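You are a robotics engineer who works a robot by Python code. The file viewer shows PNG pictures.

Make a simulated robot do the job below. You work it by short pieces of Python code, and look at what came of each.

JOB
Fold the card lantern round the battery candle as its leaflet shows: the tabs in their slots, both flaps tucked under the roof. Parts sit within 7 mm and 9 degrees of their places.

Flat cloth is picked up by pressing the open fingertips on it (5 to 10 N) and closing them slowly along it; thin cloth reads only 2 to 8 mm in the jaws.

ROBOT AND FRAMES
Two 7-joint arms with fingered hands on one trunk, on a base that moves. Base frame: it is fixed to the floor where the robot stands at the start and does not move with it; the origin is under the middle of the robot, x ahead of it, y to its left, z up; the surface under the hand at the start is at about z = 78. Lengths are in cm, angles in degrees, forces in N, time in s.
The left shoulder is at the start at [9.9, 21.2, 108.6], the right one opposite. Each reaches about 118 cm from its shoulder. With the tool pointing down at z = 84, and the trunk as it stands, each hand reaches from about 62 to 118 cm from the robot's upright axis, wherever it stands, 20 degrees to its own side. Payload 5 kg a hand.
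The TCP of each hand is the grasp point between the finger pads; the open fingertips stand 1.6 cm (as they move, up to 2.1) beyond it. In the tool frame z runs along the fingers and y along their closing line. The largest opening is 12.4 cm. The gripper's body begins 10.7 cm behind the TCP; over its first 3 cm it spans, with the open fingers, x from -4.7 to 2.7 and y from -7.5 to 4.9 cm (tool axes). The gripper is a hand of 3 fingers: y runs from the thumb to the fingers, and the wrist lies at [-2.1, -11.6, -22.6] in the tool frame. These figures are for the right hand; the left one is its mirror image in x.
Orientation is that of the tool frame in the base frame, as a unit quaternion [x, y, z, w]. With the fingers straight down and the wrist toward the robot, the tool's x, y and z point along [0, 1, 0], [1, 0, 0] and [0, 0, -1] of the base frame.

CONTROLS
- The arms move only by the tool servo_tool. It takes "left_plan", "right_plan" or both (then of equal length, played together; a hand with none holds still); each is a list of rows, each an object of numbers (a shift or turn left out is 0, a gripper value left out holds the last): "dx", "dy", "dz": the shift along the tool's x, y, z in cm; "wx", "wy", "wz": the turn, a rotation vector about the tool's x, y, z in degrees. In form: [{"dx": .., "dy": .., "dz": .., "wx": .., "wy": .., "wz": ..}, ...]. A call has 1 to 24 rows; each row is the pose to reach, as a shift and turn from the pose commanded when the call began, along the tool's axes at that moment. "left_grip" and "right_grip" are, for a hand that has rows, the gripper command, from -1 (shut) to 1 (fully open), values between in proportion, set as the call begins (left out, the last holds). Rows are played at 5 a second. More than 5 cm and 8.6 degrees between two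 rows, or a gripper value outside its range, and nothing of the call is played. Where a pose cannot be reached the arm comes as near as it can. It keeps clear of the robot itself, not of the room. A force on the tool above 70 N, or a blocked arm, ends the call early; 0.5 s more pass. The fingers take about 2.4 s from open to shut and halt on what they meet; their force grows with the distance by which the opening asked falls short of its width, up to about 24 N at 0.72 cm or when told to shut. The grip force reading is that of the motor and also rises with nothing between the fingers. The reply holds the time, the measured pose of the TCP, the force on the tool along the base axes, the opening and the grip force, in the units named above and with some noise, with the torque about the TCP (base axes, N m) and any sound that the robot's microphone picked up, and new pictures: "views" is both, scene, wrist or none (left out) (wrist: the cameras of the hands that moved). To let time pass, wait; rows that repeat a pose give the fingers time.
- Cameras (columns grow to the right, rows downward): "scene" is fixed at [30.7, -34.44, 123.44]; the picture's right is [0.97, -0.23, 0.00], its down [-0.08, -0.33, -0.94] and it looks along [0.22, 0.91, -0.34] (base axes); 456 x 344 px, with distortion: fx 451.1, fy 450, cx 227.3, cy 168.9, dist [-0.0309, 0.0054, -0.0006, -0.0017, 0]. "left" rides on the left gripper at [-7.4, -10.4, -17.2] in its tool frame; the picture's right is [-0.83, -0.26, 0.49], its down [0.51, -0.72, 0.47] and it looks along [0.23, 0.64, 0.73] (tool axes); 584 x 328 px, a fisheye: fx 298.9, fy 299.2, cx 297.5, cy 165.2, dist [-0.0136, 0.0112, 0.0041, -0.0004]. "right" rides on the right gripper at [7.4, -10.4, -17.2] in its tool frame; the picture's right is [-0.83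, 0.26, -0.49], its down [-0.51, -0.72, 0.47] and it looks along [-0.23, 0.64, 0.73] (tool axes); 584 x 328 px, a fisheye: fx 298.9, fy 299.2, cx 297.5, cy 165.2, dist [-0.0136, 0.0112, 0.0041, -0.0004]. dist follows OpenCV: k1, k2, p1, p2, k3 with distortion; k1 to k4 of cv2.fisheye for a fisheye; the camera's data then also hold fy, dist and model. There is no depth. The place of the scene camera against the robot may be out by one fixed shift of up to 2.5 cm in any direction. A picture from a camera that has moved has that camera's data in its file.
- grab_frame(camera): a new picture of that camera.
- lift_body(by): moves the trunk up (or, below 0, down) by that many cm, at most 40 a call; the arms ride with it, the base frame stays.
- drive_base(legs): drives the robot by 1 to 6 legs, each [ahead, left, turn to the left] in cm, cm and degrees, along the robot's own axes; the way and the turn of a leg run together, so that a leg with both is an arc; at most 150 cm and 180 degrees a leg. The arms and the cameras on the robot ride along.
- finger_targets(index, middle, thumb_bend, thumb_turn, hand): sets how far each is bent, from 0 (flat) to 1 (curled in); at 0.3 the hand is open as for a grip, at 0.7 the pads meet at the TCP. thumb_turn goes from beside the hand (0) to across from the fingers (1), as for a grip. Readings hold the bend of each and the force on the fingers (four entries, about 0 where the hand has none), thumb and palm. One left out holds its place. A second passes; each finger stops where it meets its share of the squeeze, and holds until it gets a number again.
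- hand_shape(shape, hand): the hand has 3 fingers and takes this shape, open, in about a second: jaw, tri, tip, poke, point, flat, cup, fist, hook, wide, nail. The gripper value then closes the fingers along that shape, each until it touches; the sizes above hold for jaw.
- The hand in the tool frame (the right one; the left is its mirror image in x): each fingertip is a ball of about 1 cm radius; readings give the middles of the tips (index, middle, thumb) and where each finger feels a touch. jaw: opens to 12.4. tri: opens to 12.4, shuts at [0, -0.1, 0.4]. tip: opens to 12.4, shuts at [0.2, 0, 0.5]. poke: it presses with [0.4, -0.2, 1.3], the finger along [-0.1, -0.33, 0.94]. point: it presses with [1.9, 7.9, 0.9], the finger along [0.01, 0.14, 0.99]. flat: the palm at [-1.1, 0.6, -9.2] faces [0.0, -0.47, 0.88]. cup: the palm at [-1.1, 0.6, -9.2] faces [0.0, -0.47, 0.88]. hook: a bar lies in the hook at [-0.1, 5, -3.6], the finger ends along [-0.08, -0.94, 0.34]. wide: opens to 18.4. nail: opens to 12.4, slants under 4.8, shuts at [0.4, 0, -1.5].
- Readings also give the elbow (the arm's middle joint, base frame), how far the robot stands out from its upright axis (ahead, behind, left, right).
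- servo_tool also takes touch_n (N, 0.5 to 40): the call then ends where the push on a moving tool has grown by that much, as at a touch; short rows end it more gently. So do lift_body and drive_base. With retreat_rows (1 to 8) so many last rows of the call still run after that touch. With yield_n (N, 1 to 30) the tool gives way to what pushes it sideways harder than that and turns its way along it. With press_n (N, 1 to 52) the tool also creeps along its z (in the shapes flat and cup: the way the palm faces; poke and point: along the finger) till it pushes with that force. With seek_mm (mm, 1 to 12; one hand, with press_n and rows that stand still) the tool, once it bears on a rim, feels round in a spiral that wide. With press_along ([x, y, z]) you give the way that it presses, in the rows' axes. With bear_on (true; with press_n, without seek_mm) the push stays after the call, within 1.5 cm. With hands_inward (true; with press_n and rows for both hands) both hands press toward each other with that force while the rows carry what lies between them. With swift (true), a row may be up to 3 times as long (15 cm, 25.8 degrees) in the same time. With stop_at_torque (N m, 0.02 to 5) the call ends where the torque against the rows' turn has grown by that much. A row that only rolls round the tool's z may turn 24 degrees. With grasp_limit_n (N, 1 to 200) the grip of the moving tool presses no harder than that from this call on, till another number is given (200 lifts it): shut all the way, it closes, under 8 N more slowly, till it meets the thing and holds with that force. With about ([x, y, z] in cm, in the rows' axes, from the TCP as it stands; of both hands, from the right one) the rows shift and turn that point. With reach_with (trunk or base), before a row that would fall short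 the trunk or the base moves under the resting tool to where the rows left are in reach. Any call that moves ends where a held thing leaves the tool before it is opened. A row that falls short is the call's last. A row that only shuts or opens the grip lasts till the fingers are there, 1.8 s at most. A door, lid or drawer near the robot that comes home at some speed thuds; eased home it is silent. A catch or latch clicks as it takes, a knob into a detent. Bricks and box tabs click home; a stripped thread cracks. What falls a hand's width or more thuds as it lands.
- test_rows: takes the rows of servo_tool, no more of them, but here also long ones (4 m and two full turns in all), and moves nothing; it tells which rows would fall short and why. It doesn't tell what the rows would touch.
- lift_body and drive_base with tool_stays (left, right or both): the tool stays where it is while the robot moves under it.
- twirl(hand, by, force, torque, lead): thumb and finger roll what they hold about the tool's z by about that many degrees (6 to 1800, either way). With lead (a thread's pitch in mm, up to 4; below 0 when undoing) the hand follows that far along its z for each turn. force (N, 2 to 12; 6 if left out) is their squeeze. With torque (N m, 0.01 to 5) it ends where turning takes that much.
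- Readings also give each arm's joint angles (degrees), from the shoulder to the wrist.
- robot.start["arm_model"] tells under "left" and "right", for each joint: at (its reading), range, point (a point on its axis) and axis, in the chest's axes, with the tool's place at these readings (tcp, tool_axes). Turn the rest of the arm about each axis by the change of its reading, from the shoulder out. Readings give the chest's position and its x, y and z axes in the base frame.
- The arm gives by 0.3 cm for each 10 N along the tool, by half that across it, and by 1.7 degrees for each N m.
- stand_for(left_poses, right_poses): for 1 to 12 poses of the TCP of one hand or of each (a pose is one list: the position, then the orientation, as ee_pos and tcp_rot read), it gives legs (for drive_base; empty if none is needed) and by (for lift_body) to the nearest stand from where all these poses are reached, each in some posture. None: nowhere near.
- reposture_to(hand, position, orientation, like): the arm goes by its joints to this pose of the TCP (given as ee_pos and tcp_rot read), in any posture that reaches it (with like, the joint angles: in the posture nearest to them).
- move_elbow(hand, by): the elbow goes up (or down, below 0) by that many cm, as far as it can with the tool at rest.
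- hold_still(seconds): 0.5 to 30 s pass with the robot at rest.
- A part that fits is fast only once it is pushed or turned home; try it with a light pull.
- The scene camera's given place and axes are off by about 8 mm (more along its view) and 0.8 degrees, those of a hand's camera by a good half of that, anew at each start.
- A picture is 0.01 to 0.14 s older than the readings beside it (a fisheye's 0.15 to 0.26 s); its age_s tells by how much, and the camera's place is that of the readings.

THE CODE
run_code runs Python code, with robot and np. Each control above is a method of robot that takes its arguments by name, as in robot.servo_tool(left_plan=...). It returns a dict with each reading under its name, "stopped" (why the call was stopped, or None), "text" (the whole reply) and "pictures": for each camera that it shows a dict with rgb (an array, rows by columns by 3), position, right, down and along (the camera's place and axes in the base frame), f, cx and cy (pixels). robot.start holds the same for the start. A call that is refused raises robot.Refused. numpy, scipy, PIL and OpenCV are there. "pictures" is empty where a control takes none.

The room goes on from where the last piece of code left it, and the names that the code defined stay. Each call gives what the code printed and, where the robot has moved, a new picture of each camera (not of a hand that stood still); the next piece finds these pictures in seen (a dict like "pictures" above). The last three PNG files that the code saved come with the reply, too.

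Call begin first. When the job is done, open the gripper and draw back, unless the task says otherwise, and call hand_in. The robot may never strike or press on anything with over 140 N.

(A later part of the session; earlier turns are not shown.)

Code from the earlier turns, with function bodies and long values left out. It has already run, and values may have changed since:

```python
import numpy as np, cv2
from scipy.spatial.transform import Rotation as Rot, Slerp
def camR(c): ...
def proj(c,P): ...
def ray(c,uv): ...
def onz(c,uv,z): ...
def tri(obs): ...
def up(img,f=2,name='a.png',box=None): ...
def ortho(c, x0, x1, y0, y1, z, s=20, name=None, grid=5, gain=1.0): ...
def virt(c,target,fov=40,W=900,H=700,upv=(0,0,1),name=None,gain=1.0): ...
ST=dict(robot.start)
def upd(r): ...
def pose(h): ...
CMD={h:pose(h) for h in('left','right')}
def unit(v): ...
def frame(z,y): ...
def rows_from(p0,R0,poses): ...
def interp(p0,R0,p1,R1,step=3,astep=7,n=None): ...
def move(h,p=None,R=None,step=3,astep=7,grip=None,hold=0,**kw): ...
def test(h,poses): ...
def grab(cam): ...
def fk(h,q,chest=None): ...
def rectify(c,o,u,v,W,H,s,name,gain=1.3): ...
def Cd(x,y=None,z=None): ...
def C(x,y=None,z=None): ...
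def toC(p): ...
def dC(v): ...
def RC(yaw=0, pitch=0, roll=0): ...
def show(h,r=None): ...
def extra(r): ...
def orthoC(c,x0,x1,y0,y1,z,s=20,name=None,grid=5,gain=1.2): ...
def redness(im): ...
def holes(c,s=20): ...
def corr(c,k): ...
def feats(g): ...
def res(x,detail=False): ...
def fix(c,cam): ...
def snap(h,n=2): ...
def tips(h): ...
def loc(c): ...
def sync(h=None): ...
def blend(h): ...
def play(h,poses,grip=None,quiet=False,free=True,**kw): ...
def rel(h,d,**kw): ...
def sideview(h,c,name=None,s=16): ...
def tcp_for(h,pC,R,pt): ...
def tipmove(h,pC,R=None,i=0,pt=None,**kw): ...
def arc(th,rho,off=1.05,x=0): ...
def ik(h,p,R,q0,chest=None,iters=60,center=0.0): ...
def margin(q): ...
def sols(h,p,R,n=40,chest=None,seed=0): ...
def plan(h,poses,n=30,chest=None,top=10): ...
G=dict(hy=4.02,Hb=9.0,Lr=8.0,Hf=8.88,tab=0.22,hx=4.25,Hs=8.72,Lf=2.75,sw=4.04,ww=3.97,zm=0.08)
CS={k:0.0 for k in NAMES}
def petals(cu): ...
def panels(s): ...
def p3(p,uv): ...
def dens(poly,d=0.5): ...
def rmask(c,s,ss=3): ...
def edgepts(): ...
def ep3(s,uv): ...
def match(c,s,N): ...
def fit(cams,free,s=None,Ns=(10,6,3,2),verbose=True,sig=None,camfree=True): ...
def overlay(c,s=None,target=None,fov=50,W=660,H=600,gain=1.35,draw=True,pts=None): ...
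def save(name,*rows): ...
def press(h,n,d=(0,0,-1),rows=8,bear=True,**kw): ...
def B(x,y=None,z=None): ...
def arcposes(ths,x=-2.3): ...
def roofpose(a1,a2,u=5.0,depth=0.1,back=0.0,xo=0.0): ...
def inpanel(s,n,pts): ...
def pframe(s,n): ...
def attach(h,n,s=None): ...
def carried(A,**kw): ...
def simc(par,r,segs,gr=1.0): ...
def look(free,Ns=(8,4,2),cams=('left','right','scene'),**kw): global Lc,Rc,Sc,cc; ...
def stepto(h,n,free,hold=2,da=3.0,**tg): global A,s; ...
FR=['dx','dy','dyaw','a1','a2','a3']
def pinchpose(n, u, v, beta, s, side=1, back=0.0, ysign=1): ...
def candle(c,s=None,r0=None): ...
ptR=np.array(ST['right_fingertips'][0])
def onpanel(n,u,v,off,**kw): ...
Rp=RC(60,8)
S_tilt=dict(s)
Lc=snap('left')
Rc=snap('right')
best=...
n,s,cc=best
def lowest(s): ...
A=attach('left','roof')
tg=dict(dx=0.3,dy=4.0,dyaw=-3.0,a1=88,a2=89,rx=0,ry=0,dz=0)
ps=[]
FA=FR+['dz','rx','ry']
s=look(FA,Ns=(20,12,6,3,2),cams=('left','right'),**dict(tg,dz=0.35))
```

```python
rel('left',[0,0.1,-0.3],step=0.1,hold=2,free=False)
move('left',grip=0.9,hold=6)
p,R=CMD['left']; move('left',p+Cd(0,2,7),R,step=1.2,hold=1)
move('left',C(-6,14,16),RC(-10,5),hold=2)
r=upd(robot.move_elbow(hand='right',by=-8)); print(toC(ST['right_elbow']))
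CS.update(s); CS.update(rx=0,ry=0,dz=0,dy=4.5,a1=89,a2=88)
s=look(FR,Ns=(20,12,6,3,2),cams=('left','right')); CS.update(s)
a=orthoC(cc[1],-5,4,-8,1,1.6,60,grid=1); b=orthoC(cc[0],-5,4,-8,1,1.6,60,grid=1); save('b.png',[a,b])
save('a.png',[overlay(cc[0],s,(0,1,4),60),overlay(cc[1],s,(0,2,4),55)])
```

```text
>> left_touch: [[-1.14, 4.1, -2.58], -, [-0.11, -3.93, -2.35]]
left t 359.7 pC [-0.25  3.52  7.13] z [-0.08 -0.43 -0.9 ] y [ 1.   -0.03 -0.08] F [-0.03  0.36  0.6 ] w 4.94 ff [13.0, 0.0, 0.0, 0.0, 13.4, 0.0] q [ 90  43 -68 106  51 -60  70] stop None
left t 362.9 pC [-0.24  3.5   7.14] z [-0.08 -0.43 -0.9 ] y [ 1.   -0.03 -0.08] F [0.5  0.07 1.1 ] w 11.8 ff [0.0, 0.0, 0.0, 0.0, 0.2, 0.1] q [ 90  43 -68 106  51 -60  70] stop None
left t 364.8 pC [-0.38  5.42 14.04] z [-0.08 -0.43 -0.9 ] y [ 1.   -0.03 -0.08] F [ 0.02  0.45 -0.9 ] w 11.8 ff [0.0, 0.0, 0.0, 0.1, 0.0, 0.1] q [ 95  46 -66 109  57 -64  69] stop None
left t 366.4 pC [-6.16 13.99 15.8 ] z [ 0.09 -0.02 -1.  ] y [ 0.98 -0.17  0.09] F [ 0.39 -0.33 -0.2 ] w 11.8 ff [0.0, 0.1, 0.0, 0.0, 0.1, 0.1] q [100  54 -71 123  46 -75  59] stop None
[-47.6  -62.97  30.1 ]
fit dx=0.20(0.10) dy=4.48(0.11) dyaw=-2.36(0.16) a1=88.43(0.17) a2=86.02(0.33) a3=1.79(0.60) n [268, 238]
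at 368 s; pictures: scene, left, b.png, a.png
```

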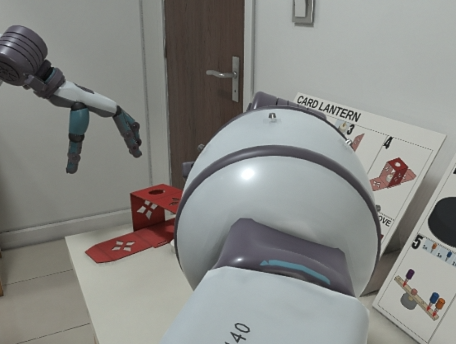

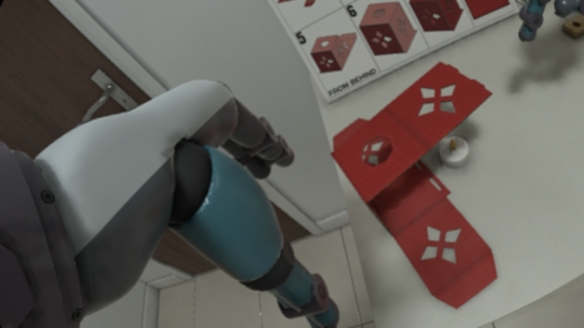

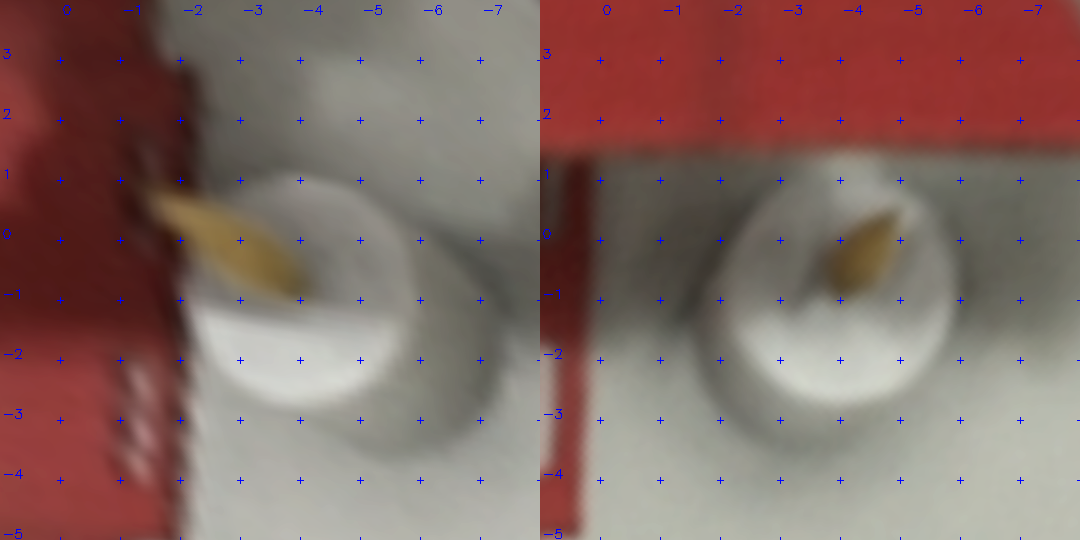

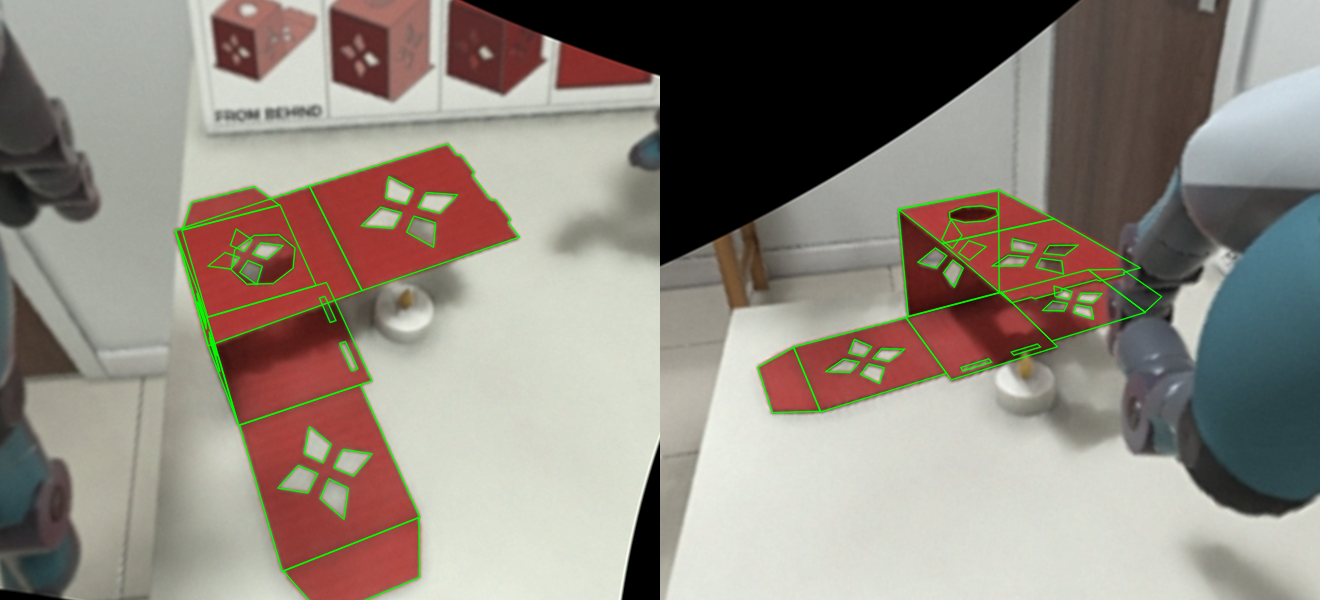

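```python
lib4=r'''
def handspheres(h,tp=None,shape=None):
    tp=np.array(ST[h+'_fingertips'] if tp is None else tp,float).copy()
    if h=='left': tp[:,0]*=-1
    S=[]
    def cap(a,b,ra,rb,nm):
        a=np.array(a,float);b=np.array(b,float);n=max(2,int(np.linalg.norm(b-a)/0.7)+1)
        for t in np.linspace(0,1,n): S.append((a+(b-a)*t,ra+(rb-ra)*t,nm))
    def chain(base,tip,L,sg):
        d=tip[1:]-base[1:]; best=None
        for c in np.linspace(0,1.6,81):
            v=[np.array([np.sin(-sg*a),np.cos(a)])*l for a,l in zip((0,c,c*1.75),L)]
            e=abs(np.linalg.norm(sum(v))-np.linalg.norm(d))
            if best is None or e<best[0]: best=(e,v)
        v=best[1]; t=sum(v); a=np.arctan2(d[0],d[1])-np.arctan2(t[0],t[1]); M=np.array([[np.cos(a),np.sin(a)],[-np.sin(a),np.cos(a)]])
        pts=[base]; cum=np.cumsum(L)/sum(L); q=base[1:].copy()
        for k in range(3): q=q+M@v[k]; pts.append(np.r_[base[0]+(tip[0]-base[0])*cum[k],q])
        pts[-1]=tip; return pts
    for nm,base,tip,L,sg,rr in(('index',np.array([1.2,4.3,-9.5]),tp[0],(5.3,3.0,2.5),1,(1.45,1.25,1.15,1.0)),('middle',np.array([-1.5,4.3,-9.5]),tp[1],(5.4,3.2,2.5),1,(1.45,1.25,1.15,1.0)),('thumb',np.array([1.2,-3.2,-12.5]),tp[2],(6.4,4.4,3.0),-1,(1.9,1.6,1.3,1.05))):
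        P=chain(base,tip,L,sg)
        for k in range(3): cap(P[k],P[k+1],rr[k],rr[k+1],nm+str(k))
    for xx in(-2.1,-0.5,1.1): cap([xx,-5.5,-15],[xx,3.5,-10.3],1.9,1.6,'palm')
    cap([-2.1,-7.5,-17],[-2.1,-8.5,-18.5],3.7,3.7,'cuff'); cap([-3.5,-12.5,-23.5],[-0.7,-12.5,-23.5],5.2,5.2,'wrist'); cap([7.4,-10.4,-17.2],[5,-12,-21],2.0,1.5,'cam')
    P=np.array([k[0] for k in S]); r=np.array([k[1] for k in S]); nm=np.array([k[2] for k in S])
    if h=='left': P[:,0]*=-1
    return P,r,nm
TN=np.array([0.956,-0.294]); TL=np.array([0.294,0.956]); TC=np.array([-15.04,17.0])
def dtable(P):
    a=-(P[:,:2]-TC)@TN; b=(P[:,:2]-TC)@TL; c=np.maximum(P[:,2],-12-P[:,2]); q=np.stack([a,b,c],1)
    return np.linalg.norm(np.maximum(q,0),axis=1)+np.minimum(q.max(1),0)
def dleaf(P):
    o=np.array([24.16,2.7,0]); e=unit([12.02-24.16,-37.36-2.7,0]); u=unit(np.array([38.26,-1.51,26.18])-o); n=np.cross(e,u); n*=-np.sign(n[0])
    d=P-o; q=np.stack([-(d@e),(d@u)-30.5,d@n],1); return np.linalg.norm(np.maximum(q,0),axis=1)+np.minimum(q.max(1),0)
def dpanel(P,p):
    d=P-p['o']; u=d@p['u']; v=d@p['v']; n=d@np.cross(p['u'],p['v']); lo=p['outer'].min(0); hi=p['outer'].max(0)
    return np.sqrt(np.maximum(np.maximum(lo[0]-u,u-hi[0]),0)**2+np.maximum(np.maximum(lo[1]-v,v-hi[1]),0)**2+n**2)-0.1
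def clear(h,poses,states=None,HS=None,lim=1.5,other=None):
    P0_,r,nm=HS or handspheres(h); out={}
    for i,(p,R) in enumerate(poses):
        P=toC(p+R.apply(P0_)); s=states[i] if states else CS
        D={'table':dtable(P),'leaf':dleaf(P)}
        for n,pp in panels(s).items(): D[n]=dpanel(P,pp)
        if other is not None: D['otherhand']=(np.linalg.norm(P[:,None]-other[0][None],axis=2)-other[1][None]).min(1)
        for n,d in D.items():
            d=d-r
            for part in set(nm[d<lim]):
                k=(n,str(part)); v=d[nm==part].min()
                if k not in out or v<out[k][0]: out[k]=(v,i)
    print('; '.join('%s/%s %.1f@%d'%(k[0],k[1],v[0],v[1]) for k,v in sorted(out.items(),key=lambda a:a[1][0])[:14]) or 'all clear')
def handC(h,pose_=None,HS=None):
    P,r,nm=HS or handspheres(h); p,R=pose_ or CMD[h]; return toC(p+R.apply(P)),r
'''
open('lib4.py','w').write(lib4); exec(lib4)
move('right',C(-10,-16,14),RC(40,20),hold=1)
upd(robot.hand_shape(shape='tip',hand='right')); upd(robot.hold_still(seconds=1.5))
move('right',grip=-0.05,hold=8,grasp_limit_n=200); print(ST['right_fingertips'])
def side(yaw,slope):
    y,sl=np.radians([yaw,slope]); return frame(Cd(np.cos(sl)*np.cos(y),np.cos(sl)*np.sin(y),-np.sin(sl)),Cd(np.sin(y),-np.cos(y),0))
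Rs=side(33,28); mid=np.array([0.1,0,0.45])
def atmid(pC,R=None): R=R or Rs; return (C(pC)-R.apply(mid),R)
ps=[atmid((-12,-11,4)),atmid((-5,-6.7,1.3)),atmid((-0.85,-4,1.2)),atmid((-0.85,-4,2.0)),atmid(B(0,0,2.0)),atmid(B(0,0,1.4)),atmid(B(-5,-3.2,1.6))]
clear('right',ps)
rs_=plan('right',ps,n=30,top=6); test('right',ps);
```

```text
right t 369.1 pC [ -9.91 -16.07  13.82] z [ 0.26  0.22 -0.94] y [0.72 0.61 0.34] F [ 0.39  0.7  -0.3 ] w 11.91 ff [0.1, 0.0, 0.0, 0.0, 0.1, 0.0] q [ 80  66 -59 126  54 -40  24] stop None
right t 374.7 pC [ -9.9  -16.11  13.81] z [ 0.26  0.22 -0.94] y [0.72 0.61 0.34] F [ 1.02 -0.22 -1.4 ] w 5.77 ff [0.0, 0.1, 0.0, 0.0, 0.0, 0.0] q [ 80  66 -59 126  54 -40  24] stop None
[[0.02, 3.82, 0.56], [-1.32, -0.52, -5.71], [0.06, -3.93, 0.39]]
back/thumb2 -0.3@5; back/thumb1 0.0@5; table/index2 0.1@2; floor/index2 0.1@5; floor/thumb2 0.1@2; table/thumb2 0.1@2; near/thumb2 0.4@6; table/middle2 0.7@2; table/middle1 0.7@2; floor/middle2 0.7@5; floor/middle1 0.7@5; table/middle0 0.8@2; front/palm 0.9@4; front/index0 1.0@4
13 [ 38  37 -44 131 -27 -75 137] [ 48  21 -50 116 -32 -76 135] [-61. -48.   3.] [-53. -36.  -1.]
13 [ 32  31 -36 131 -28 -71 128] [ 42  16 -43 116 -35 -72 128] [-65. -44.  -0.] [-57. -32.  -3.]
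13 [ 28  25 -30 131 -28 -68 122] [ 38  11 -39 116 -36 -68 123] [-67. -41.  -2.] [-60. -29.  -5.]
13 [ 22  12 -20 131 -27 -60 107] [ 31   0 -28 116 -39 -59 110] [-73. -30.  -5.] [-65. -20.  -6.]
12 [ 23  16 -23 131 152  62 -69] [ 33   3 -31 116 142  62 -67] [-71. -33.  -5.] [-64. -23.  -6.]
10 [ 38  37 -44 131 153  75 -43] [ 48  21 -50 116 148  76 -46] [-61. -48.   3.] [-53. -36.  -1.]
every row is in reach
right fingertips at the last pose, as now bent (base frame): [[38.6, 45.2, 79.4], [31.9, 41.8, 81.2], [31.7, 48.8, 79.5]]
at 375 s; pictures: scene, right
```

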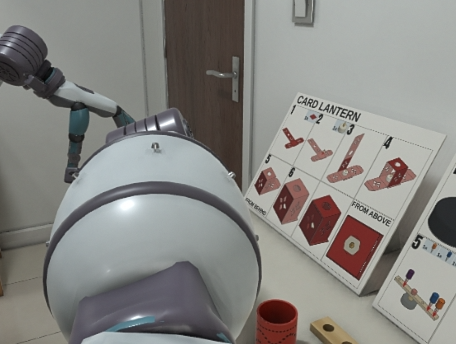

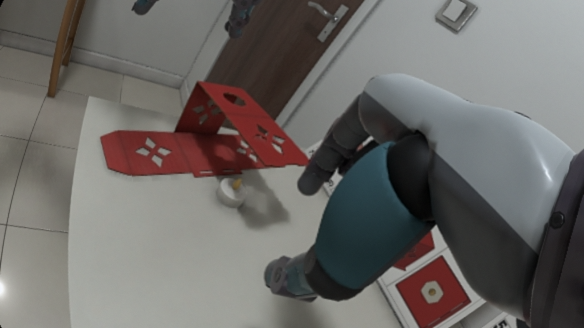

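```python
def armclear(h,q=None):
    q=ST[h+'_joint angles'] if q is None else q
    _,_,pts,_=fk(h,q); pts=toC(pts); el=pts[3]; a=pts[4]; w=pts[5]
    S=[(el,9.5),(el+(a-el)*0.6,7.5)]+[(a+(w-a)*t,r) for t,r in((0,6),(0.25,8.5),(0.42,9),(0.6,8),(0.8,5.5),(1,6))]
    P=np.array([k[0] for k in S]); r=np.array([k[1] for k in S])
    cup=np.linalg.norm(P-np.c_[np.tile([-9,-36.3],(len(P),1)),np.clip(P[:,2],0,10)],axis=1)-r-4
    return dict(table=round(float((dtable(P)-r).min()),1),leaf=round(float((dleaf(P)-r).min()),1),cup=round(float(cup.min()),1),scenecam=round(float((np.linalg.norm(P-toC([31,-35,124]),axis=1)-r).min()),1),elbow=np.round(el))
Rs=side(45,28)
ps=[atmid((-10,-13,4)),atmid((-4.4,-7.5,1.3)),atmid((-0.85,-4,1.2)),atmid((-0.85,-4,2.0)),atmid(B(0,0,2.0)),atmid(B(0,0,1.4)),atmid(B(-4.3,-4.3,1.6))]
clear('right',ps[:4]); clear('right',ps[4:],HS=handspheres('right',[[0.02,3.3,0.56],[-1.3,-0.5,-5.7],[0.06,-3.4,0.4]]))
move('right',*atmid((-11,-14,9)),hold=1)
print(armclear('right'))
q=ST['right_joint angles']
for p,R in ps:
    q,e,_=ik('right',p,R,q); print(np.round(q),armclear('right',q))
```

```text
table/index2 0.1@2; table/thumb2 0.1@2; floor/thumb2 0.4@2; table/middle2 0.7@2; table/middle1 0.7@2; table/middle0 0.8@2; table/index1 1.1@2; near/thumb2 1.2@2; table/thumb1 1.4@2
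floor/index2 0.1@1; floor/thumb2 0.2@1; table/index2 0.3@1; table/thumb2 0.3@1; front/palm 0.4@0; near/thumb2 0.4@2; back/thumb2 0.6@1; floor/middle2 0.7@1; floor/middle1 0.7@1; table/middle2 0.9@1; table/middle1 0.9@1; table/middle0 1.0@1; front/index0 1.0@0; far/index2 1.0@1
right t 378.1 pC [-11.26 -14.44   9.06] z [ 0.63  0.62 -0.47] y [ 0.7  -0.71 -0.  ] F [-0.45  0.02  0.7 ] w 5.75 ff [0.1, 0.1, 0.0, 0.0, 0.0, 0.0] q [ 32  37 -24 135  -7 -61 116] stop None
{'table': 9.1, 'leaf': 45.4, 'cup': 20.6, 'scenecam': 40.4, 'elbow': array([-65., -49.,   3.])}
[ 30.  35. -26. 130. -12. -55. 118.] {'table': 7.2, 'leaf': 42.5, 'cup': 19.4, 'scenecam': 42.7, 'elbow': array([-66., -47.,   1.])}
[ 37.  27. -31. 120. -15. -55. 116.] {'table': 2.8, 'leaf': 37.9, 'cup': 18.8, 'scenecam': 46.2, 'elbow': array([-61., -41.,  -1.])}
[ 42.  22. -33. 115. -16. -55. 115.] {'table': 0.7, 'leaf': 35.8, 'cup': 17.7, 'scenecam': 47.9, 'elbow': array([-57., -38.,  -2.])}
[ 42.  22. -33. 115. -16. -56. 115.] {'table': 1.1, 'leaf': 36.2, 'cup': 17.6, 'scenecam': 47.8, 'elbow': array([-57., -38.,  -2.])}
[ 45.  13. -38. 110. -22. -59. 115.] {'table': 1.6, 'leaf': 37.4, 'cup': 21.3, 'scenecam': 52.7, 'elbow': array([-54., -31.,  -3.])}
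[ 45.  13. -38. 110. -22. -58. 116.] {'table': 1.4, 'leaf': 37.1, 'cup': 21.4, 'scenecam': 52.7, 'elbow': array([-55., -31.,  -3.])}
[ 40.  19. -36. 118. -21. -59. 116.] {'table': 3.9, 'leaf': 39.9, 'cup': 22.4, 'scenecam': 50.9, 'elbow': array([-59., -35.,  -3.])}
at 378 s; pictures: scene, right
```

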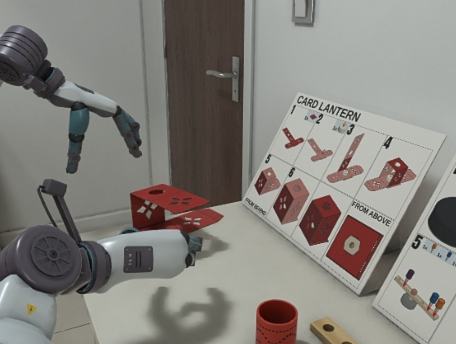

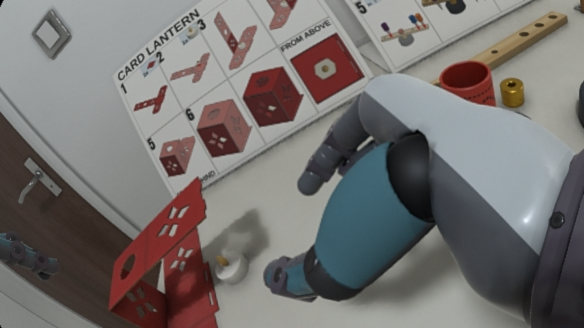

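```python
r=upd(robot.move_elbow(hand='right',by=16)); extra(r); print(armclear('right'))
Rs=side(45,27)
move('right',*atmid((-8,-11.2,3.2)),step=1.5,hold=1); print(armclear('right'))
s=look(FR,Ns=(6,3,2)); CS.update(s)
a=orthoC(cc[1],-5,4,-8,1,1.6,60,grid=1); b=orthoC(cc[0],-5,4,-8,1,1.6,60,grid=1); save('b.png',[a,b])
print(tips('right'))
```

```text
{'table': 10.3, 'leaf': 43.7, 'cup': 19.1, 'scenecam': 19.8, 'elbow': array([-54., -61.,  18.])}
right t 381.4 pC [ -8.28 -11.44   3.27] z [ 0.63  0.63 -0.46] y [ 0.71 -0.71 -0.  ] F [ 0.   0.  -0.6] w 5.75 ff [0.1, 0.0, 0.1, 0.0, 0.0, 0.0] q [ 58  52 -62 126 -18 -62 151] stop None
{'table': 4.8, 'leaf': 39.9, 'cup': 16.5, 'scenecam': 24.9, 'elbow': array([-53., -57.,  14.])}
fit dx=0.30(0.06) dy=4.39(0.07) dyaw=-2.25(0.12) a1=88.49(0.14) a2=86.21(0.22) a3=1.62(0.37) n [270, 239, 267]
[[ -5.18 -13.83   3.08]
 [-12.66 -15.09   4.7 ]
 [-10.79  -8.39   3.15]]
at 381 s; pictures: scene, right, b.png
```

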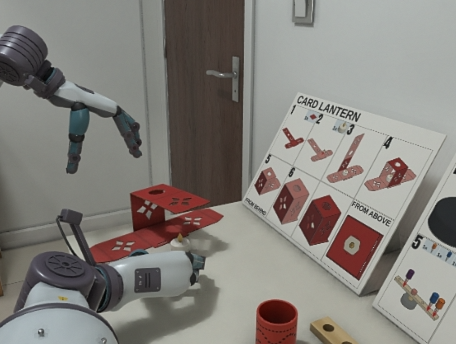

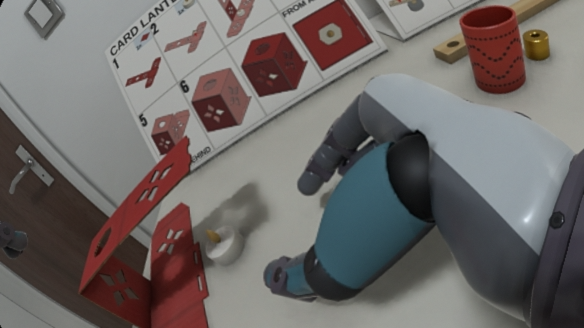

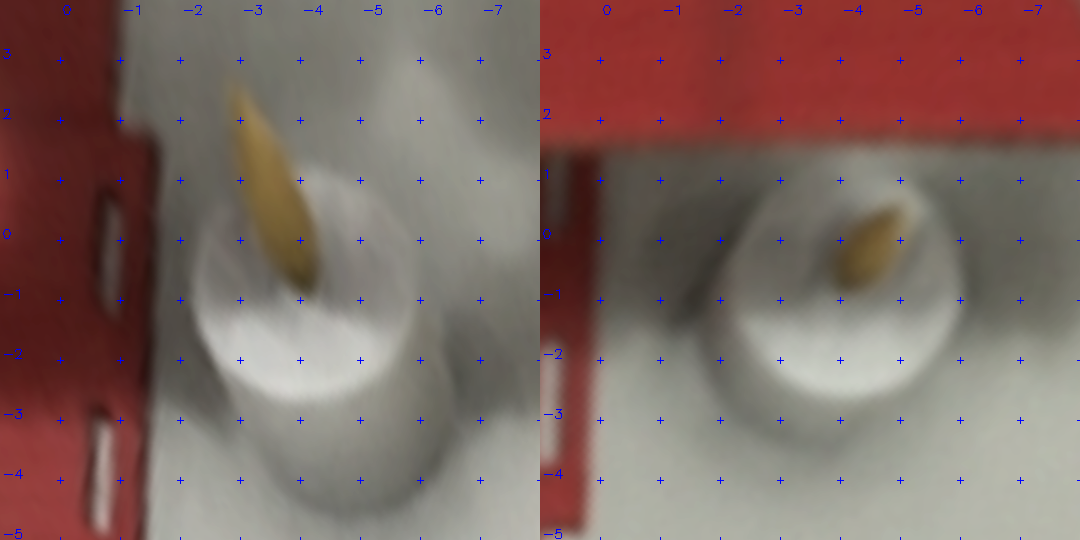

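```python
def look(free,Ns=(8,4,2),cams=('left','right','scene'),**kw):
    global cc,raw
    raw=[snap(h,1) for h in cams]
    s,cc=fit(raw,free,dict(CS,**kw),Ns=Ns); return s
def vis(h,P):
    i=[c['cam'] for c in raw].index(h); a,b=raw[i],cc[i]
    return toC(((C(P)-a['position'])@camR(a).T)@camR(b)+b['position'])
def vtips(h): return vis(h,tips(h))
print(vtips('right')-tips('right'))
move('right',*atmid((-4.3,-7.6,1.45)),step=1.2,hold=1,quiet=True)
move('right',*atmid((-0.8,-4.1,1.35)),step=0.8,hold=2)
s=look(FR,Ns=(6,3,2)); print(tips('right'),vtips('right'),armclear('right'))
save('a.png',[overlay(cc[0],s,(-1,-3,2),35,pts=vtips('right')),overlay(cc[1],s,(-1,-3,2),45,pts=vtips('right'))])
```

```text
Traceback (most recent call last):
  File "code68", line 10, in <module>
    print(vtips('right')-tips('right'))
          ~~~~~^^^^^^^^^
  File "code68", line 9, in vtips
    def vtips(h): return vis(h,tips(h))
                         ~~~^^^^^^^^^^^
  File "code68", line 7, in vis
    i=[c['cam'] for c in raw].index(h); a,b=raw[i],cc[i]
                         ^^^
NameError: name 'raw' is not defined
at 381 s; pictures: none, as the robot has not moved
```

```python
s=look(FR,Ns=(4,2)); print(vtips('right')-tips('right'))
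move('right',*atmid((-4.3,-7.6,1.45)),step=1.2,hold=1,quiet=True)
move('right',*atmid((-0.8,-4.1,1.35)),step=0.8,hold=2)
s=look(FR,Ns=(6,3,2)); print(tips('right'),vtips('right'),armclear('right'))
save('a.png',[overlay(cc[0],s,(-1,-3,2),35,pts=vtips('right')),overlay(cc[1],s,(-1,-3,2),45,pts=vtips('right'))])
```

```text
fit dx=0.29(0.06) dy=4.39(0.07) dyaw=-2.25(0.12) a1=88.48(0.14) a2=86.22(0.22) a3=1.61(0.37) n [268, 237, 269]
[[-0.15  0.02  0.41]
 [-0.15  0.02  0.41]
 [-0.15  0.02  0.42]]
right t 384.7 pC [-1.06 -4.45  1.4 ] z [ 0.63  0.63 -0.46] y [ 0.71 -0.71 -0.  ] F [ 0.55 -0.65  0.  ] w 5.75 ff [0.1, 0.0, 0.0, 0.0, 0.0, 0.1] q [ 64  39 -64 114 -17 -62 147] stop None
fit dx=0.23(0.06) dy=4.32(0.08) dyaw=-2.21(0.13) a1=88.39(0.13) a2=86.04(0.18) a3=1.86(0.25) n [267, 226, 196]
[[ 2.04 -6.84  1.21]
 [-5.45 -8.1   2.83]
 [-3.57 -1.4   1.28]] [[ 1.92 -6.82  1.22]
 [-5.56 -8.08  2.85]
 [-3.69 -1.38  1.29]] {'table': 0.5, 'leaf': 34.8, 'cup': 11.9, 'scenecam': 31.2, 'elbow': array([-46., -50.,  10.])}
at 385 s; pictures: scene, right, a.png
```

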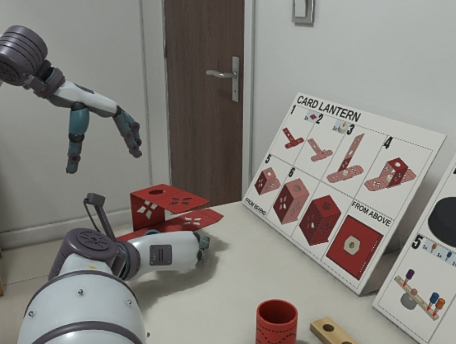

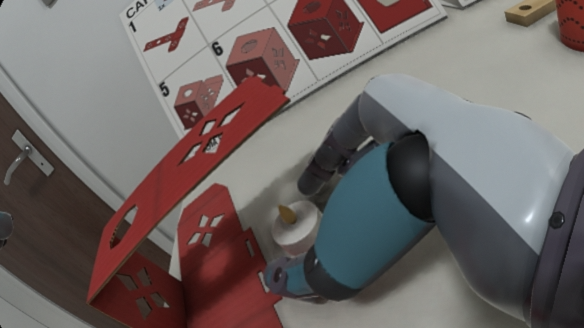

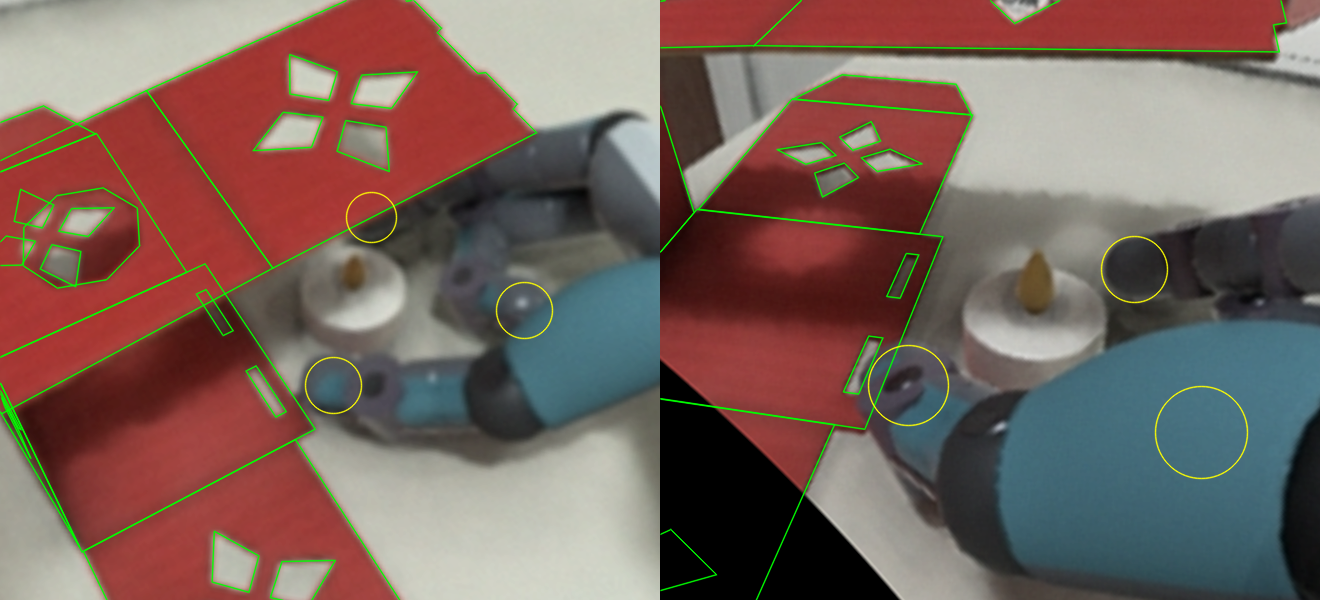

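```python
r=upd(robot.move_elbow(hand='right',by=9)); extra(r); print(armclear('right'))
move('right',grip=-1,hold=8,grasp_limit_n=5)
print(ST['right_fingertips'])
rel('right',[0,0,0.7],step=0.25,hold=2)
s=look(FR,Ns=(6,3,2)); print(vtips('right'))
save('a.png',[overlay(cc[0],s,(-1,-3,2),35,pts=vtips('right')),overlay(cc[1],s,(-1,-3,2),45,pts=vtips('right'))])
```

```text
{'table': 3.8, 'leaf': 34.0, 'cup': 9.0, 'scenecam': 23.1, 'elbow': array([-39., -52.,  19.])}
   >> right_touch: [[0.12, 1.52, 0.38], -, [-0.08, -2.15, 0.42]]
right t 389.3 pC [-1.07 -4.45  1.41] z [ 0.63  0.63 -0.46] y [ 0.71 -0.71  0.  ] F [0.02 0.45 0.8 ] w 2.76 ff [5.7, 0.0, 0.0, 0.0, 6.0, 0.1] q [ 84  43 -89 114 -15 -67 165] stop None
[[0.15, 2.37, 0.62], [-1.34, -0.36, -6.86], [0.06, -2.85, 0.39]]
   >> right_touch: [[0.12, 1.57, 0.46], -, [-0.11, -1.97, 0.27]]
right t 390.4 pC [-1.04 -4.46  2.13] z [ 0.63  0.63 -0.46] y [ 0.71 -0.71  0.  ] F [-0.56 -0.6  -0.2 ] w 2.76 ff [5.8, 0.0, 0.1, 0.0, 5.8, 0.0] q [ 80  43 -83 115 -15 -66 161] stop None
fit dx=0.17(0.06) dy=4.28(0.08) dyaw=-2.18(0.13) a1=88.43(0.12) a2=85.96(0.18) a3=1.93(0.28) n [266, 222, 185]
[[ 1.09 -5.64  2.03]
 [-6.03 -8.89  4.11]
 [-2.78 -2.12  2.04]]
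at 390 s; pictures: scene, right, a.png
```

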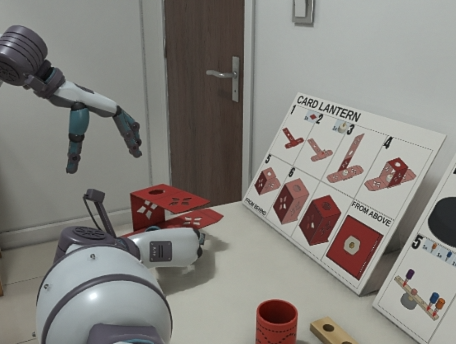

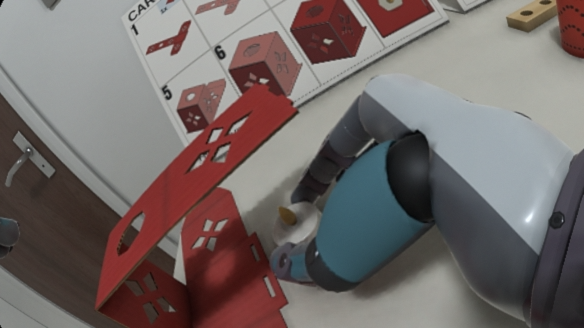

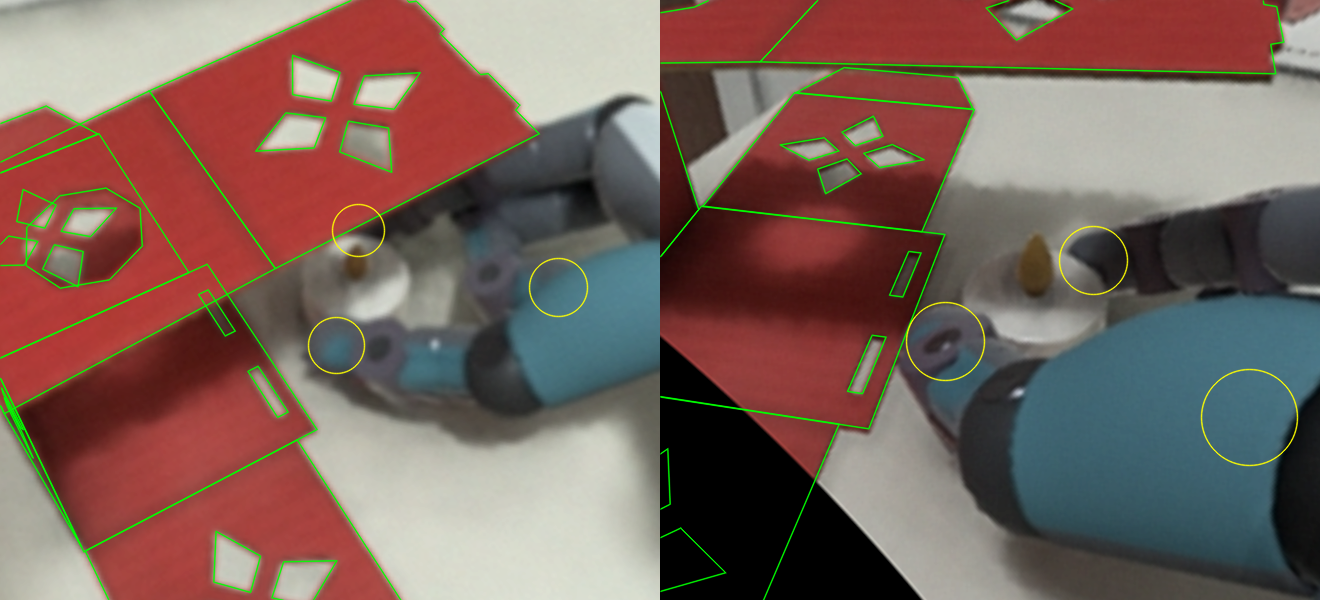

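```python
CS.update(dx=0.22,dy=4.33,dyaw=-2.2)
m=vtips('right')[[0,2]].mean(0); d=B(0,0,0)-m; d[2]=-0.12; print(d)
p,R=CMD['right']; ps=interp(p,R,p+Cd(d),R,step=0.8); clear('right',ps)
play('right',ps+[ps[-1]]*2)
s=look(FR,Ns=(6,3,2)); print(vtips('right'),armclear('right'))
def candle(c,s=None,h=1.68):
    s=s or CS; P=panels(s)['floor']; n=np.cross(P['u'],P['v'])
    im=rectify(c,C(p3(P,[4,4])+n*h),-Cd(P['v']),-Cd(P['u']),8,8,55,None,1.8)
    cv2.circle(im,(220,220),int(1.9*55),(0,255,0),1,cv2.LINE_AA); cv2.drawMarker(im,(220,220),(0,255,0),cv2.MARKER_CROSS,10,1); return im
save('b.png',[candle(c,s,2.1) for c in cc])
save('a.png',[overlay(cc[0],s,(0,3,2),35,pts=vtips('right')),overlay(cc[1],s,(0,3,2),45,pts=vtips('right'))])
```

```text
[ 1.06  8.21 -0.12]
front/palm 0.6@10; floor/thumb2 0.7@10; floor/index2 0.7@10; table/thumb2 0.9@10; table/index2 0.9@10; front/index0 1.2@10; back/thumb2 1.3@10; near/thumb2 1.3@3; floor/middle1 1.4@10; table/middle1 1.4@10; table/middle0 1.4@10
   >> right_touch: [[0.14, 1.63, 0.4], -, [0.0, -2.09, 0.3]]
right t 393.1 pC [-0.13  3.65  2.06] z [ 0.63  0.63 -0.46] y [ 0.71 -0.71  0.  ] F [ 0.04 -0.14  0.8 ] w 2.92 ff [5.3, 0.0, 0.0, 0.0, 5.4, 0.0] q [ 71  32 -72 110 -17 -69 150] stop None
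fit dx=0.17(0.06) dy=4.30(0.08) dyaw=-2.29(0.12) a1=88.48(0.13) a2=85.97(0.15) a3=1.79(0.26) n [235, 241, 176]
[[ 1.99  2.4   2.11]
 [-5.01 -0.91  4.16]
 [-1.93  5.97  1.97]] {'table': 0.8, 'leaf': 34.3, 'cup': 12.3, 'scenecam': 34.5, 'elbow': array([-40., -44.,  10.])}
at 393 s; pictures: scene, right, b.png, a.png
```

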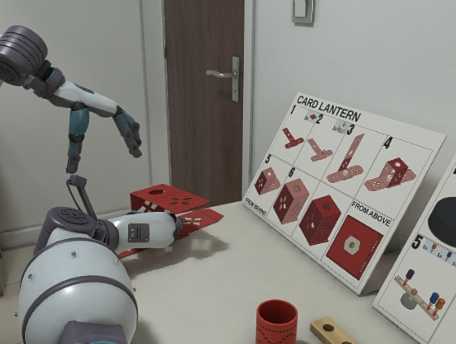

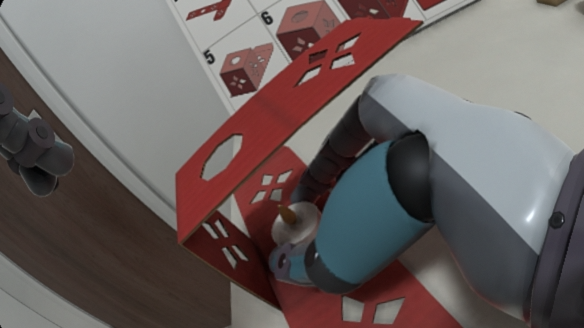

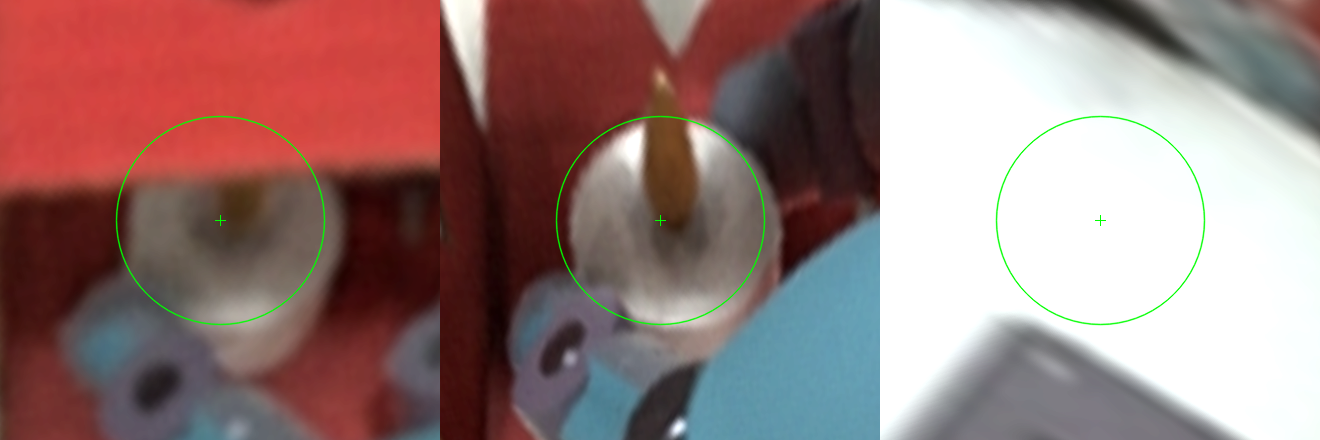

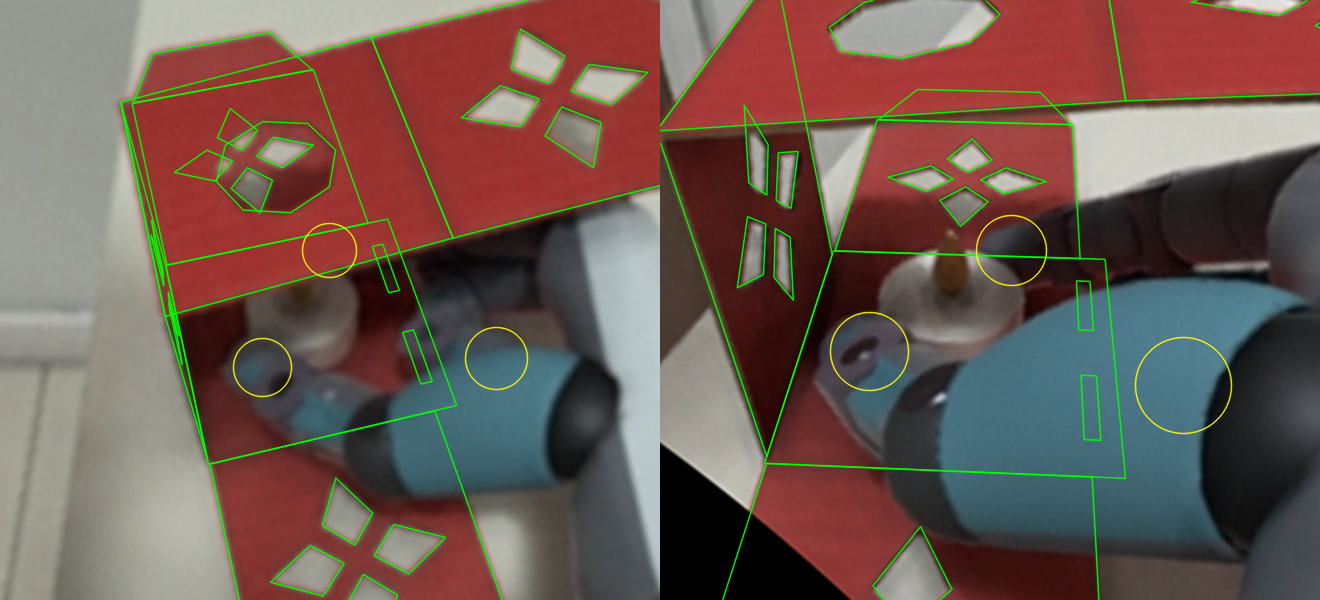

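```python
r=upd(robot.move_elbow(hand='right',by=7)); print(armclear('right'))
rel('right',[0.02,0.27,0],hold=1,quiet=True)
rel('right',[0,0,-0.5],step=0.08,hold=2,free=False)
move('right',grip=-0.22,hold=6); print(ST['right_fingertips'])
rel('right',[-0.3,-0.3,0.25],hold=1,quiet=True)
rel('right',[-5,-5,0.2],step=0.7,hold=1)
rel('right',[-6,-7,4],step=1.5,hold=2)
s=look(FR,Ns=(6,3,2)); CS.update(s); print(armclear('right'))
save('b.png',[candle(c,s) for c in cc])
save('a.png',[overlay(cc[0],s,(0,3,2),45),overlay(cc[1],s,(0,3,4),45)])
```

```text
{'table': 3.3, 'leaf': 33.7, 'cup': 9.6, 'scenecam': 29.7, 'elbow': array([-35., -45.,  17.])}
   >> right_touch: [[0.13, 1.57, 0.4], -, [0.01, -2.11, 0.3]]
right t 396.9 pC [-0.03  3.95  1.59] z [ 0.63  0.63 -0.46] y [ 0.71 -0.71  0.  ] F [-0.21  1.26  1.4 ] w 2.95 ff [5.4, 0.0, 0.0, 0.1, 6.0, 0.0] q [ 73  32 -74 110 -17 -69 152] stop None
   >> right_touch: [-, -, [-0.69, -3.85, 1.44]]
right t 399.8 pC [-0.02  3.91  1.55] z [ 0.63  0.63 -0.45] y [ 0.71 -0.71  0.  ] F [-0.05 -0.09  2.2 ] w 5.02 ff [0.1, 0.0, 0.0, 0.0, 2.1, 0.0] q [ 73  32 -74 110 -17 -69 152] stop None
[[-0.03, 3.38, 0.48], [-1.3, -0.41, -5.69], [0.14, -3.5, 0.28]]
right t 403.5 pC [-5.32 -1.19  1.86] z [ 0.63  0.63 -0.46] y [ 0.71 -0.71 -0.  ] F [ 0.05  1.12 -0.1 ] w 4.8 ff [0.0, 0.0, 0.1, 0.0, 0.0, 0.1] q [ 69  40 -74 119 -19 -70 153] stop None
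right t 405.5 pC [-11.43  -8.08   6.15] z [ 0.63  0.63 -0.46] y [ 0.71 -0.71 -0.  ] F [ 0.34 -0.42  0.6 ] w 4.8 ff [0.1, 0.1, 0.0, 0.0, 0.1, 0.1] q [ 67  51 -73 132 -18 -72 155] stop None
fit dx=0.13(0.06) dy=4.35(0.08) dyaw=-2.13(0.12) a1=88.39(0.14) a2=86.11(0.24) a3=1.65(0.37) n [272, 273, 200]
{'table': 7.6, 'leaf': 42.0, 'cup': 17.7, 'scenecam': 22.4, 'elbow': array([-49., -57.,  16.])}
at 406 s; pictures: scene, right, b.png, a.png
```

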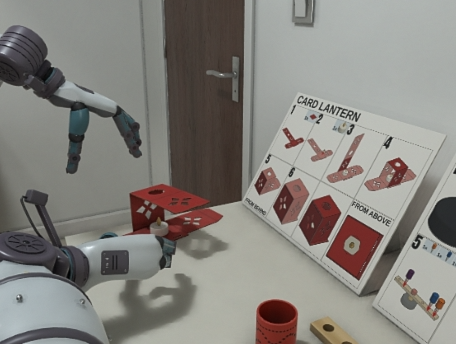

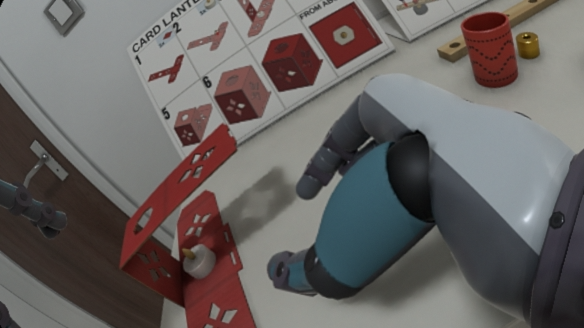

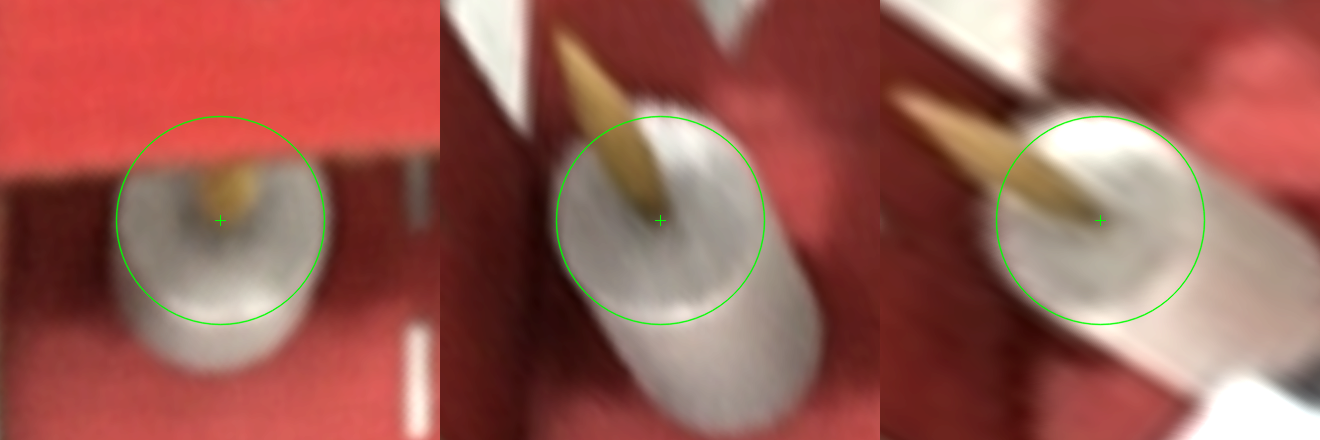

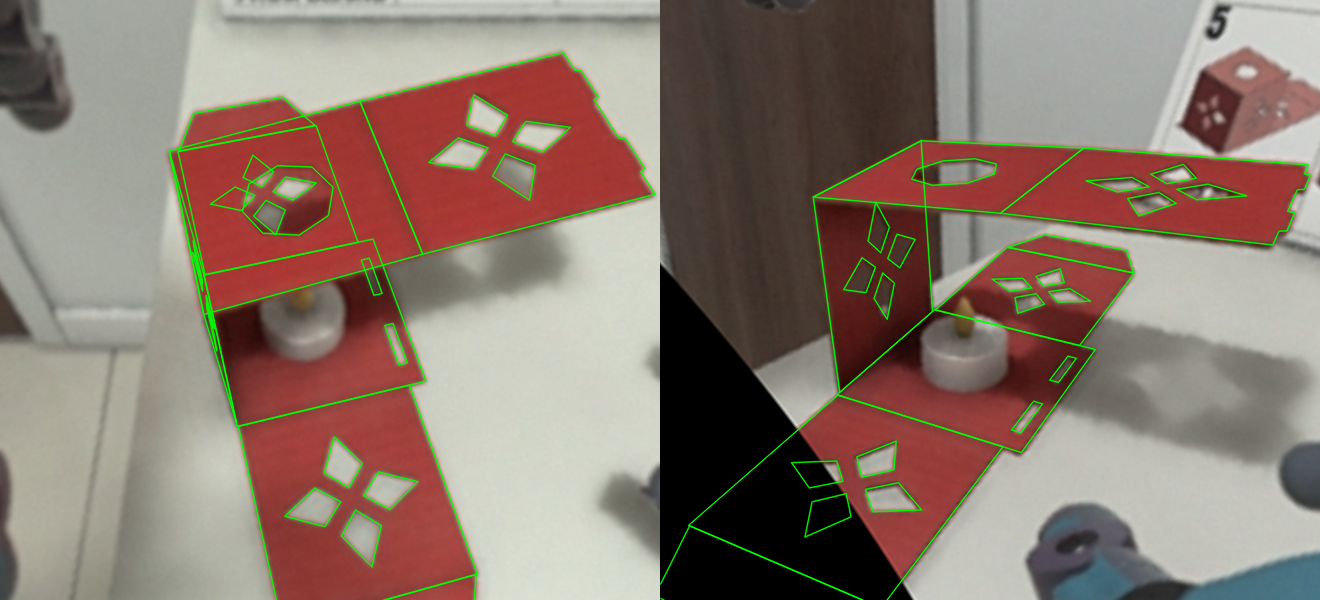

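```python
st=[(88.4,86,1.7),(88,80,30),(90,75,60),(92,70,90),(99,68,119),(90,87,92),(90,90,90)]
states=[dict(CS,a1=a,a2=b,a3=c) for a,b,c in st]
beta=24
ps=[pinchpose('front',4.8,-2.9,beta,states[0],back=5)]+[pinchpose('front',4.8,-2.9,beta,k) for k in states]
HSj=handspheres('right',[[0.8,1.0,0.5],[-1.6,1.0,0.5],[0,-1.1,0.4]])
clear('right',ps[1:],states,HS=HSj)
cp0,cR0=np.array(ST['chest position']),np.array(ST['chest axes']).T
b0=np.r_[ST['robot x, y, heading'][:2],0]
def chest_for(a,l,t,dz=0):
    Rz=Rot.from_euler('z',t,degrees=True).as_matrix(); return (b0+Cd(a,l,dz)+Rz@(cp0-b0),Rz@cR0)
def armclr(h,q,chest):
    _,_,pts,_=fk(h,q,chest); pts=toC(pts); el=pts[3]; a=pts[4]; w=pts[5]
    S=[(el,9.5),(el+(a-el)*0.6,7.5)]+[(a+(w-a)*t,r) for t,r in((0,6),(0.25,8.5),(0.42,9),(0.6,8),(0.8,5.5))]
    P=np.array([k[0] for k in S]); r=np.array([k[1] for k in S]); return (dtable(P)-r).min()
import time; t0=time.time()
for a,l,t,dz in [(0,0,0,0),(-12,0,0,0),(0,20,0,0),(-10,20,0,0),(-10,25,-20,0),(-5,35,-25,0),(-10,20,0,12),(-15,10,0,-10)]:
    ch=chest_for(a,l,t,dz); out=[]
    for q0 in ([45,8,-40,123,-29,-98,-135],[73,27,-69,123,-5,-108,-101],[95,30,-93,123,12,-106,-79]):
        q=np.array(q0,float); m=[];c=[];E=0
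        for p,R in ps:
            q,e,_=ik('right',p,R,q,ch,iters=25); m.append(margin(q)); c.append(armclr('right',q,ch)); E=max(E,e)
        out.append('m%.0f c%.0f e%.1f'%(min(m),min(c),E))
    print((a,l,t,dz),out)
print(time.time()-t0)
```

```text
roof/middle1 -0.6@4; roof/middle2 -0.1@4; front/index2 -0.1@0; front/middle2 -0.1@6; front/thumb2 -0.1@1; roof/middle0 0.7@4; front/index1 1.4@0
(0, 0, 0, 0) ['m8 c4 e0.0', 'm0 c0 e1.5', 'm0 c2 e0.9']
(-12, 0, 0, 0) ['m7 c5 e0.0', 'm9 c3 e0.0', 'm11 c3 e0.0']
(0, 20, 0, 0) ['m15 c4 e0.0', 'm9 c6 e0.0', 'm11 c7 e0.0']
(-10, 20, 0, 0) ['m15 c5 e0.0', 'm17 c5 e0.0', 'm20 c8 e0.0']
(-10, 25, -20, 0) ['m7 c6 e0.0', 'm25 c6 e0.0', 'm28 c7 e0.0']
(-5, 35, -25, 0) ['m11 c5 e0.0', 'm30 c6 e0.0', 'm34 c8 e0.0']
(-10, 20, 0, 12) ['m29 c7 e0.0', 'm26 c10 e0.0', 'm27 c10 e0.0']
(-15, 10, 0, -10) ['m2 c4 e0.0', 'm8 c2 e0.0', 'm13 c3 e0.0']
0.7026562690734863
at 406 s; pictures: none, as the robot has not moved
```

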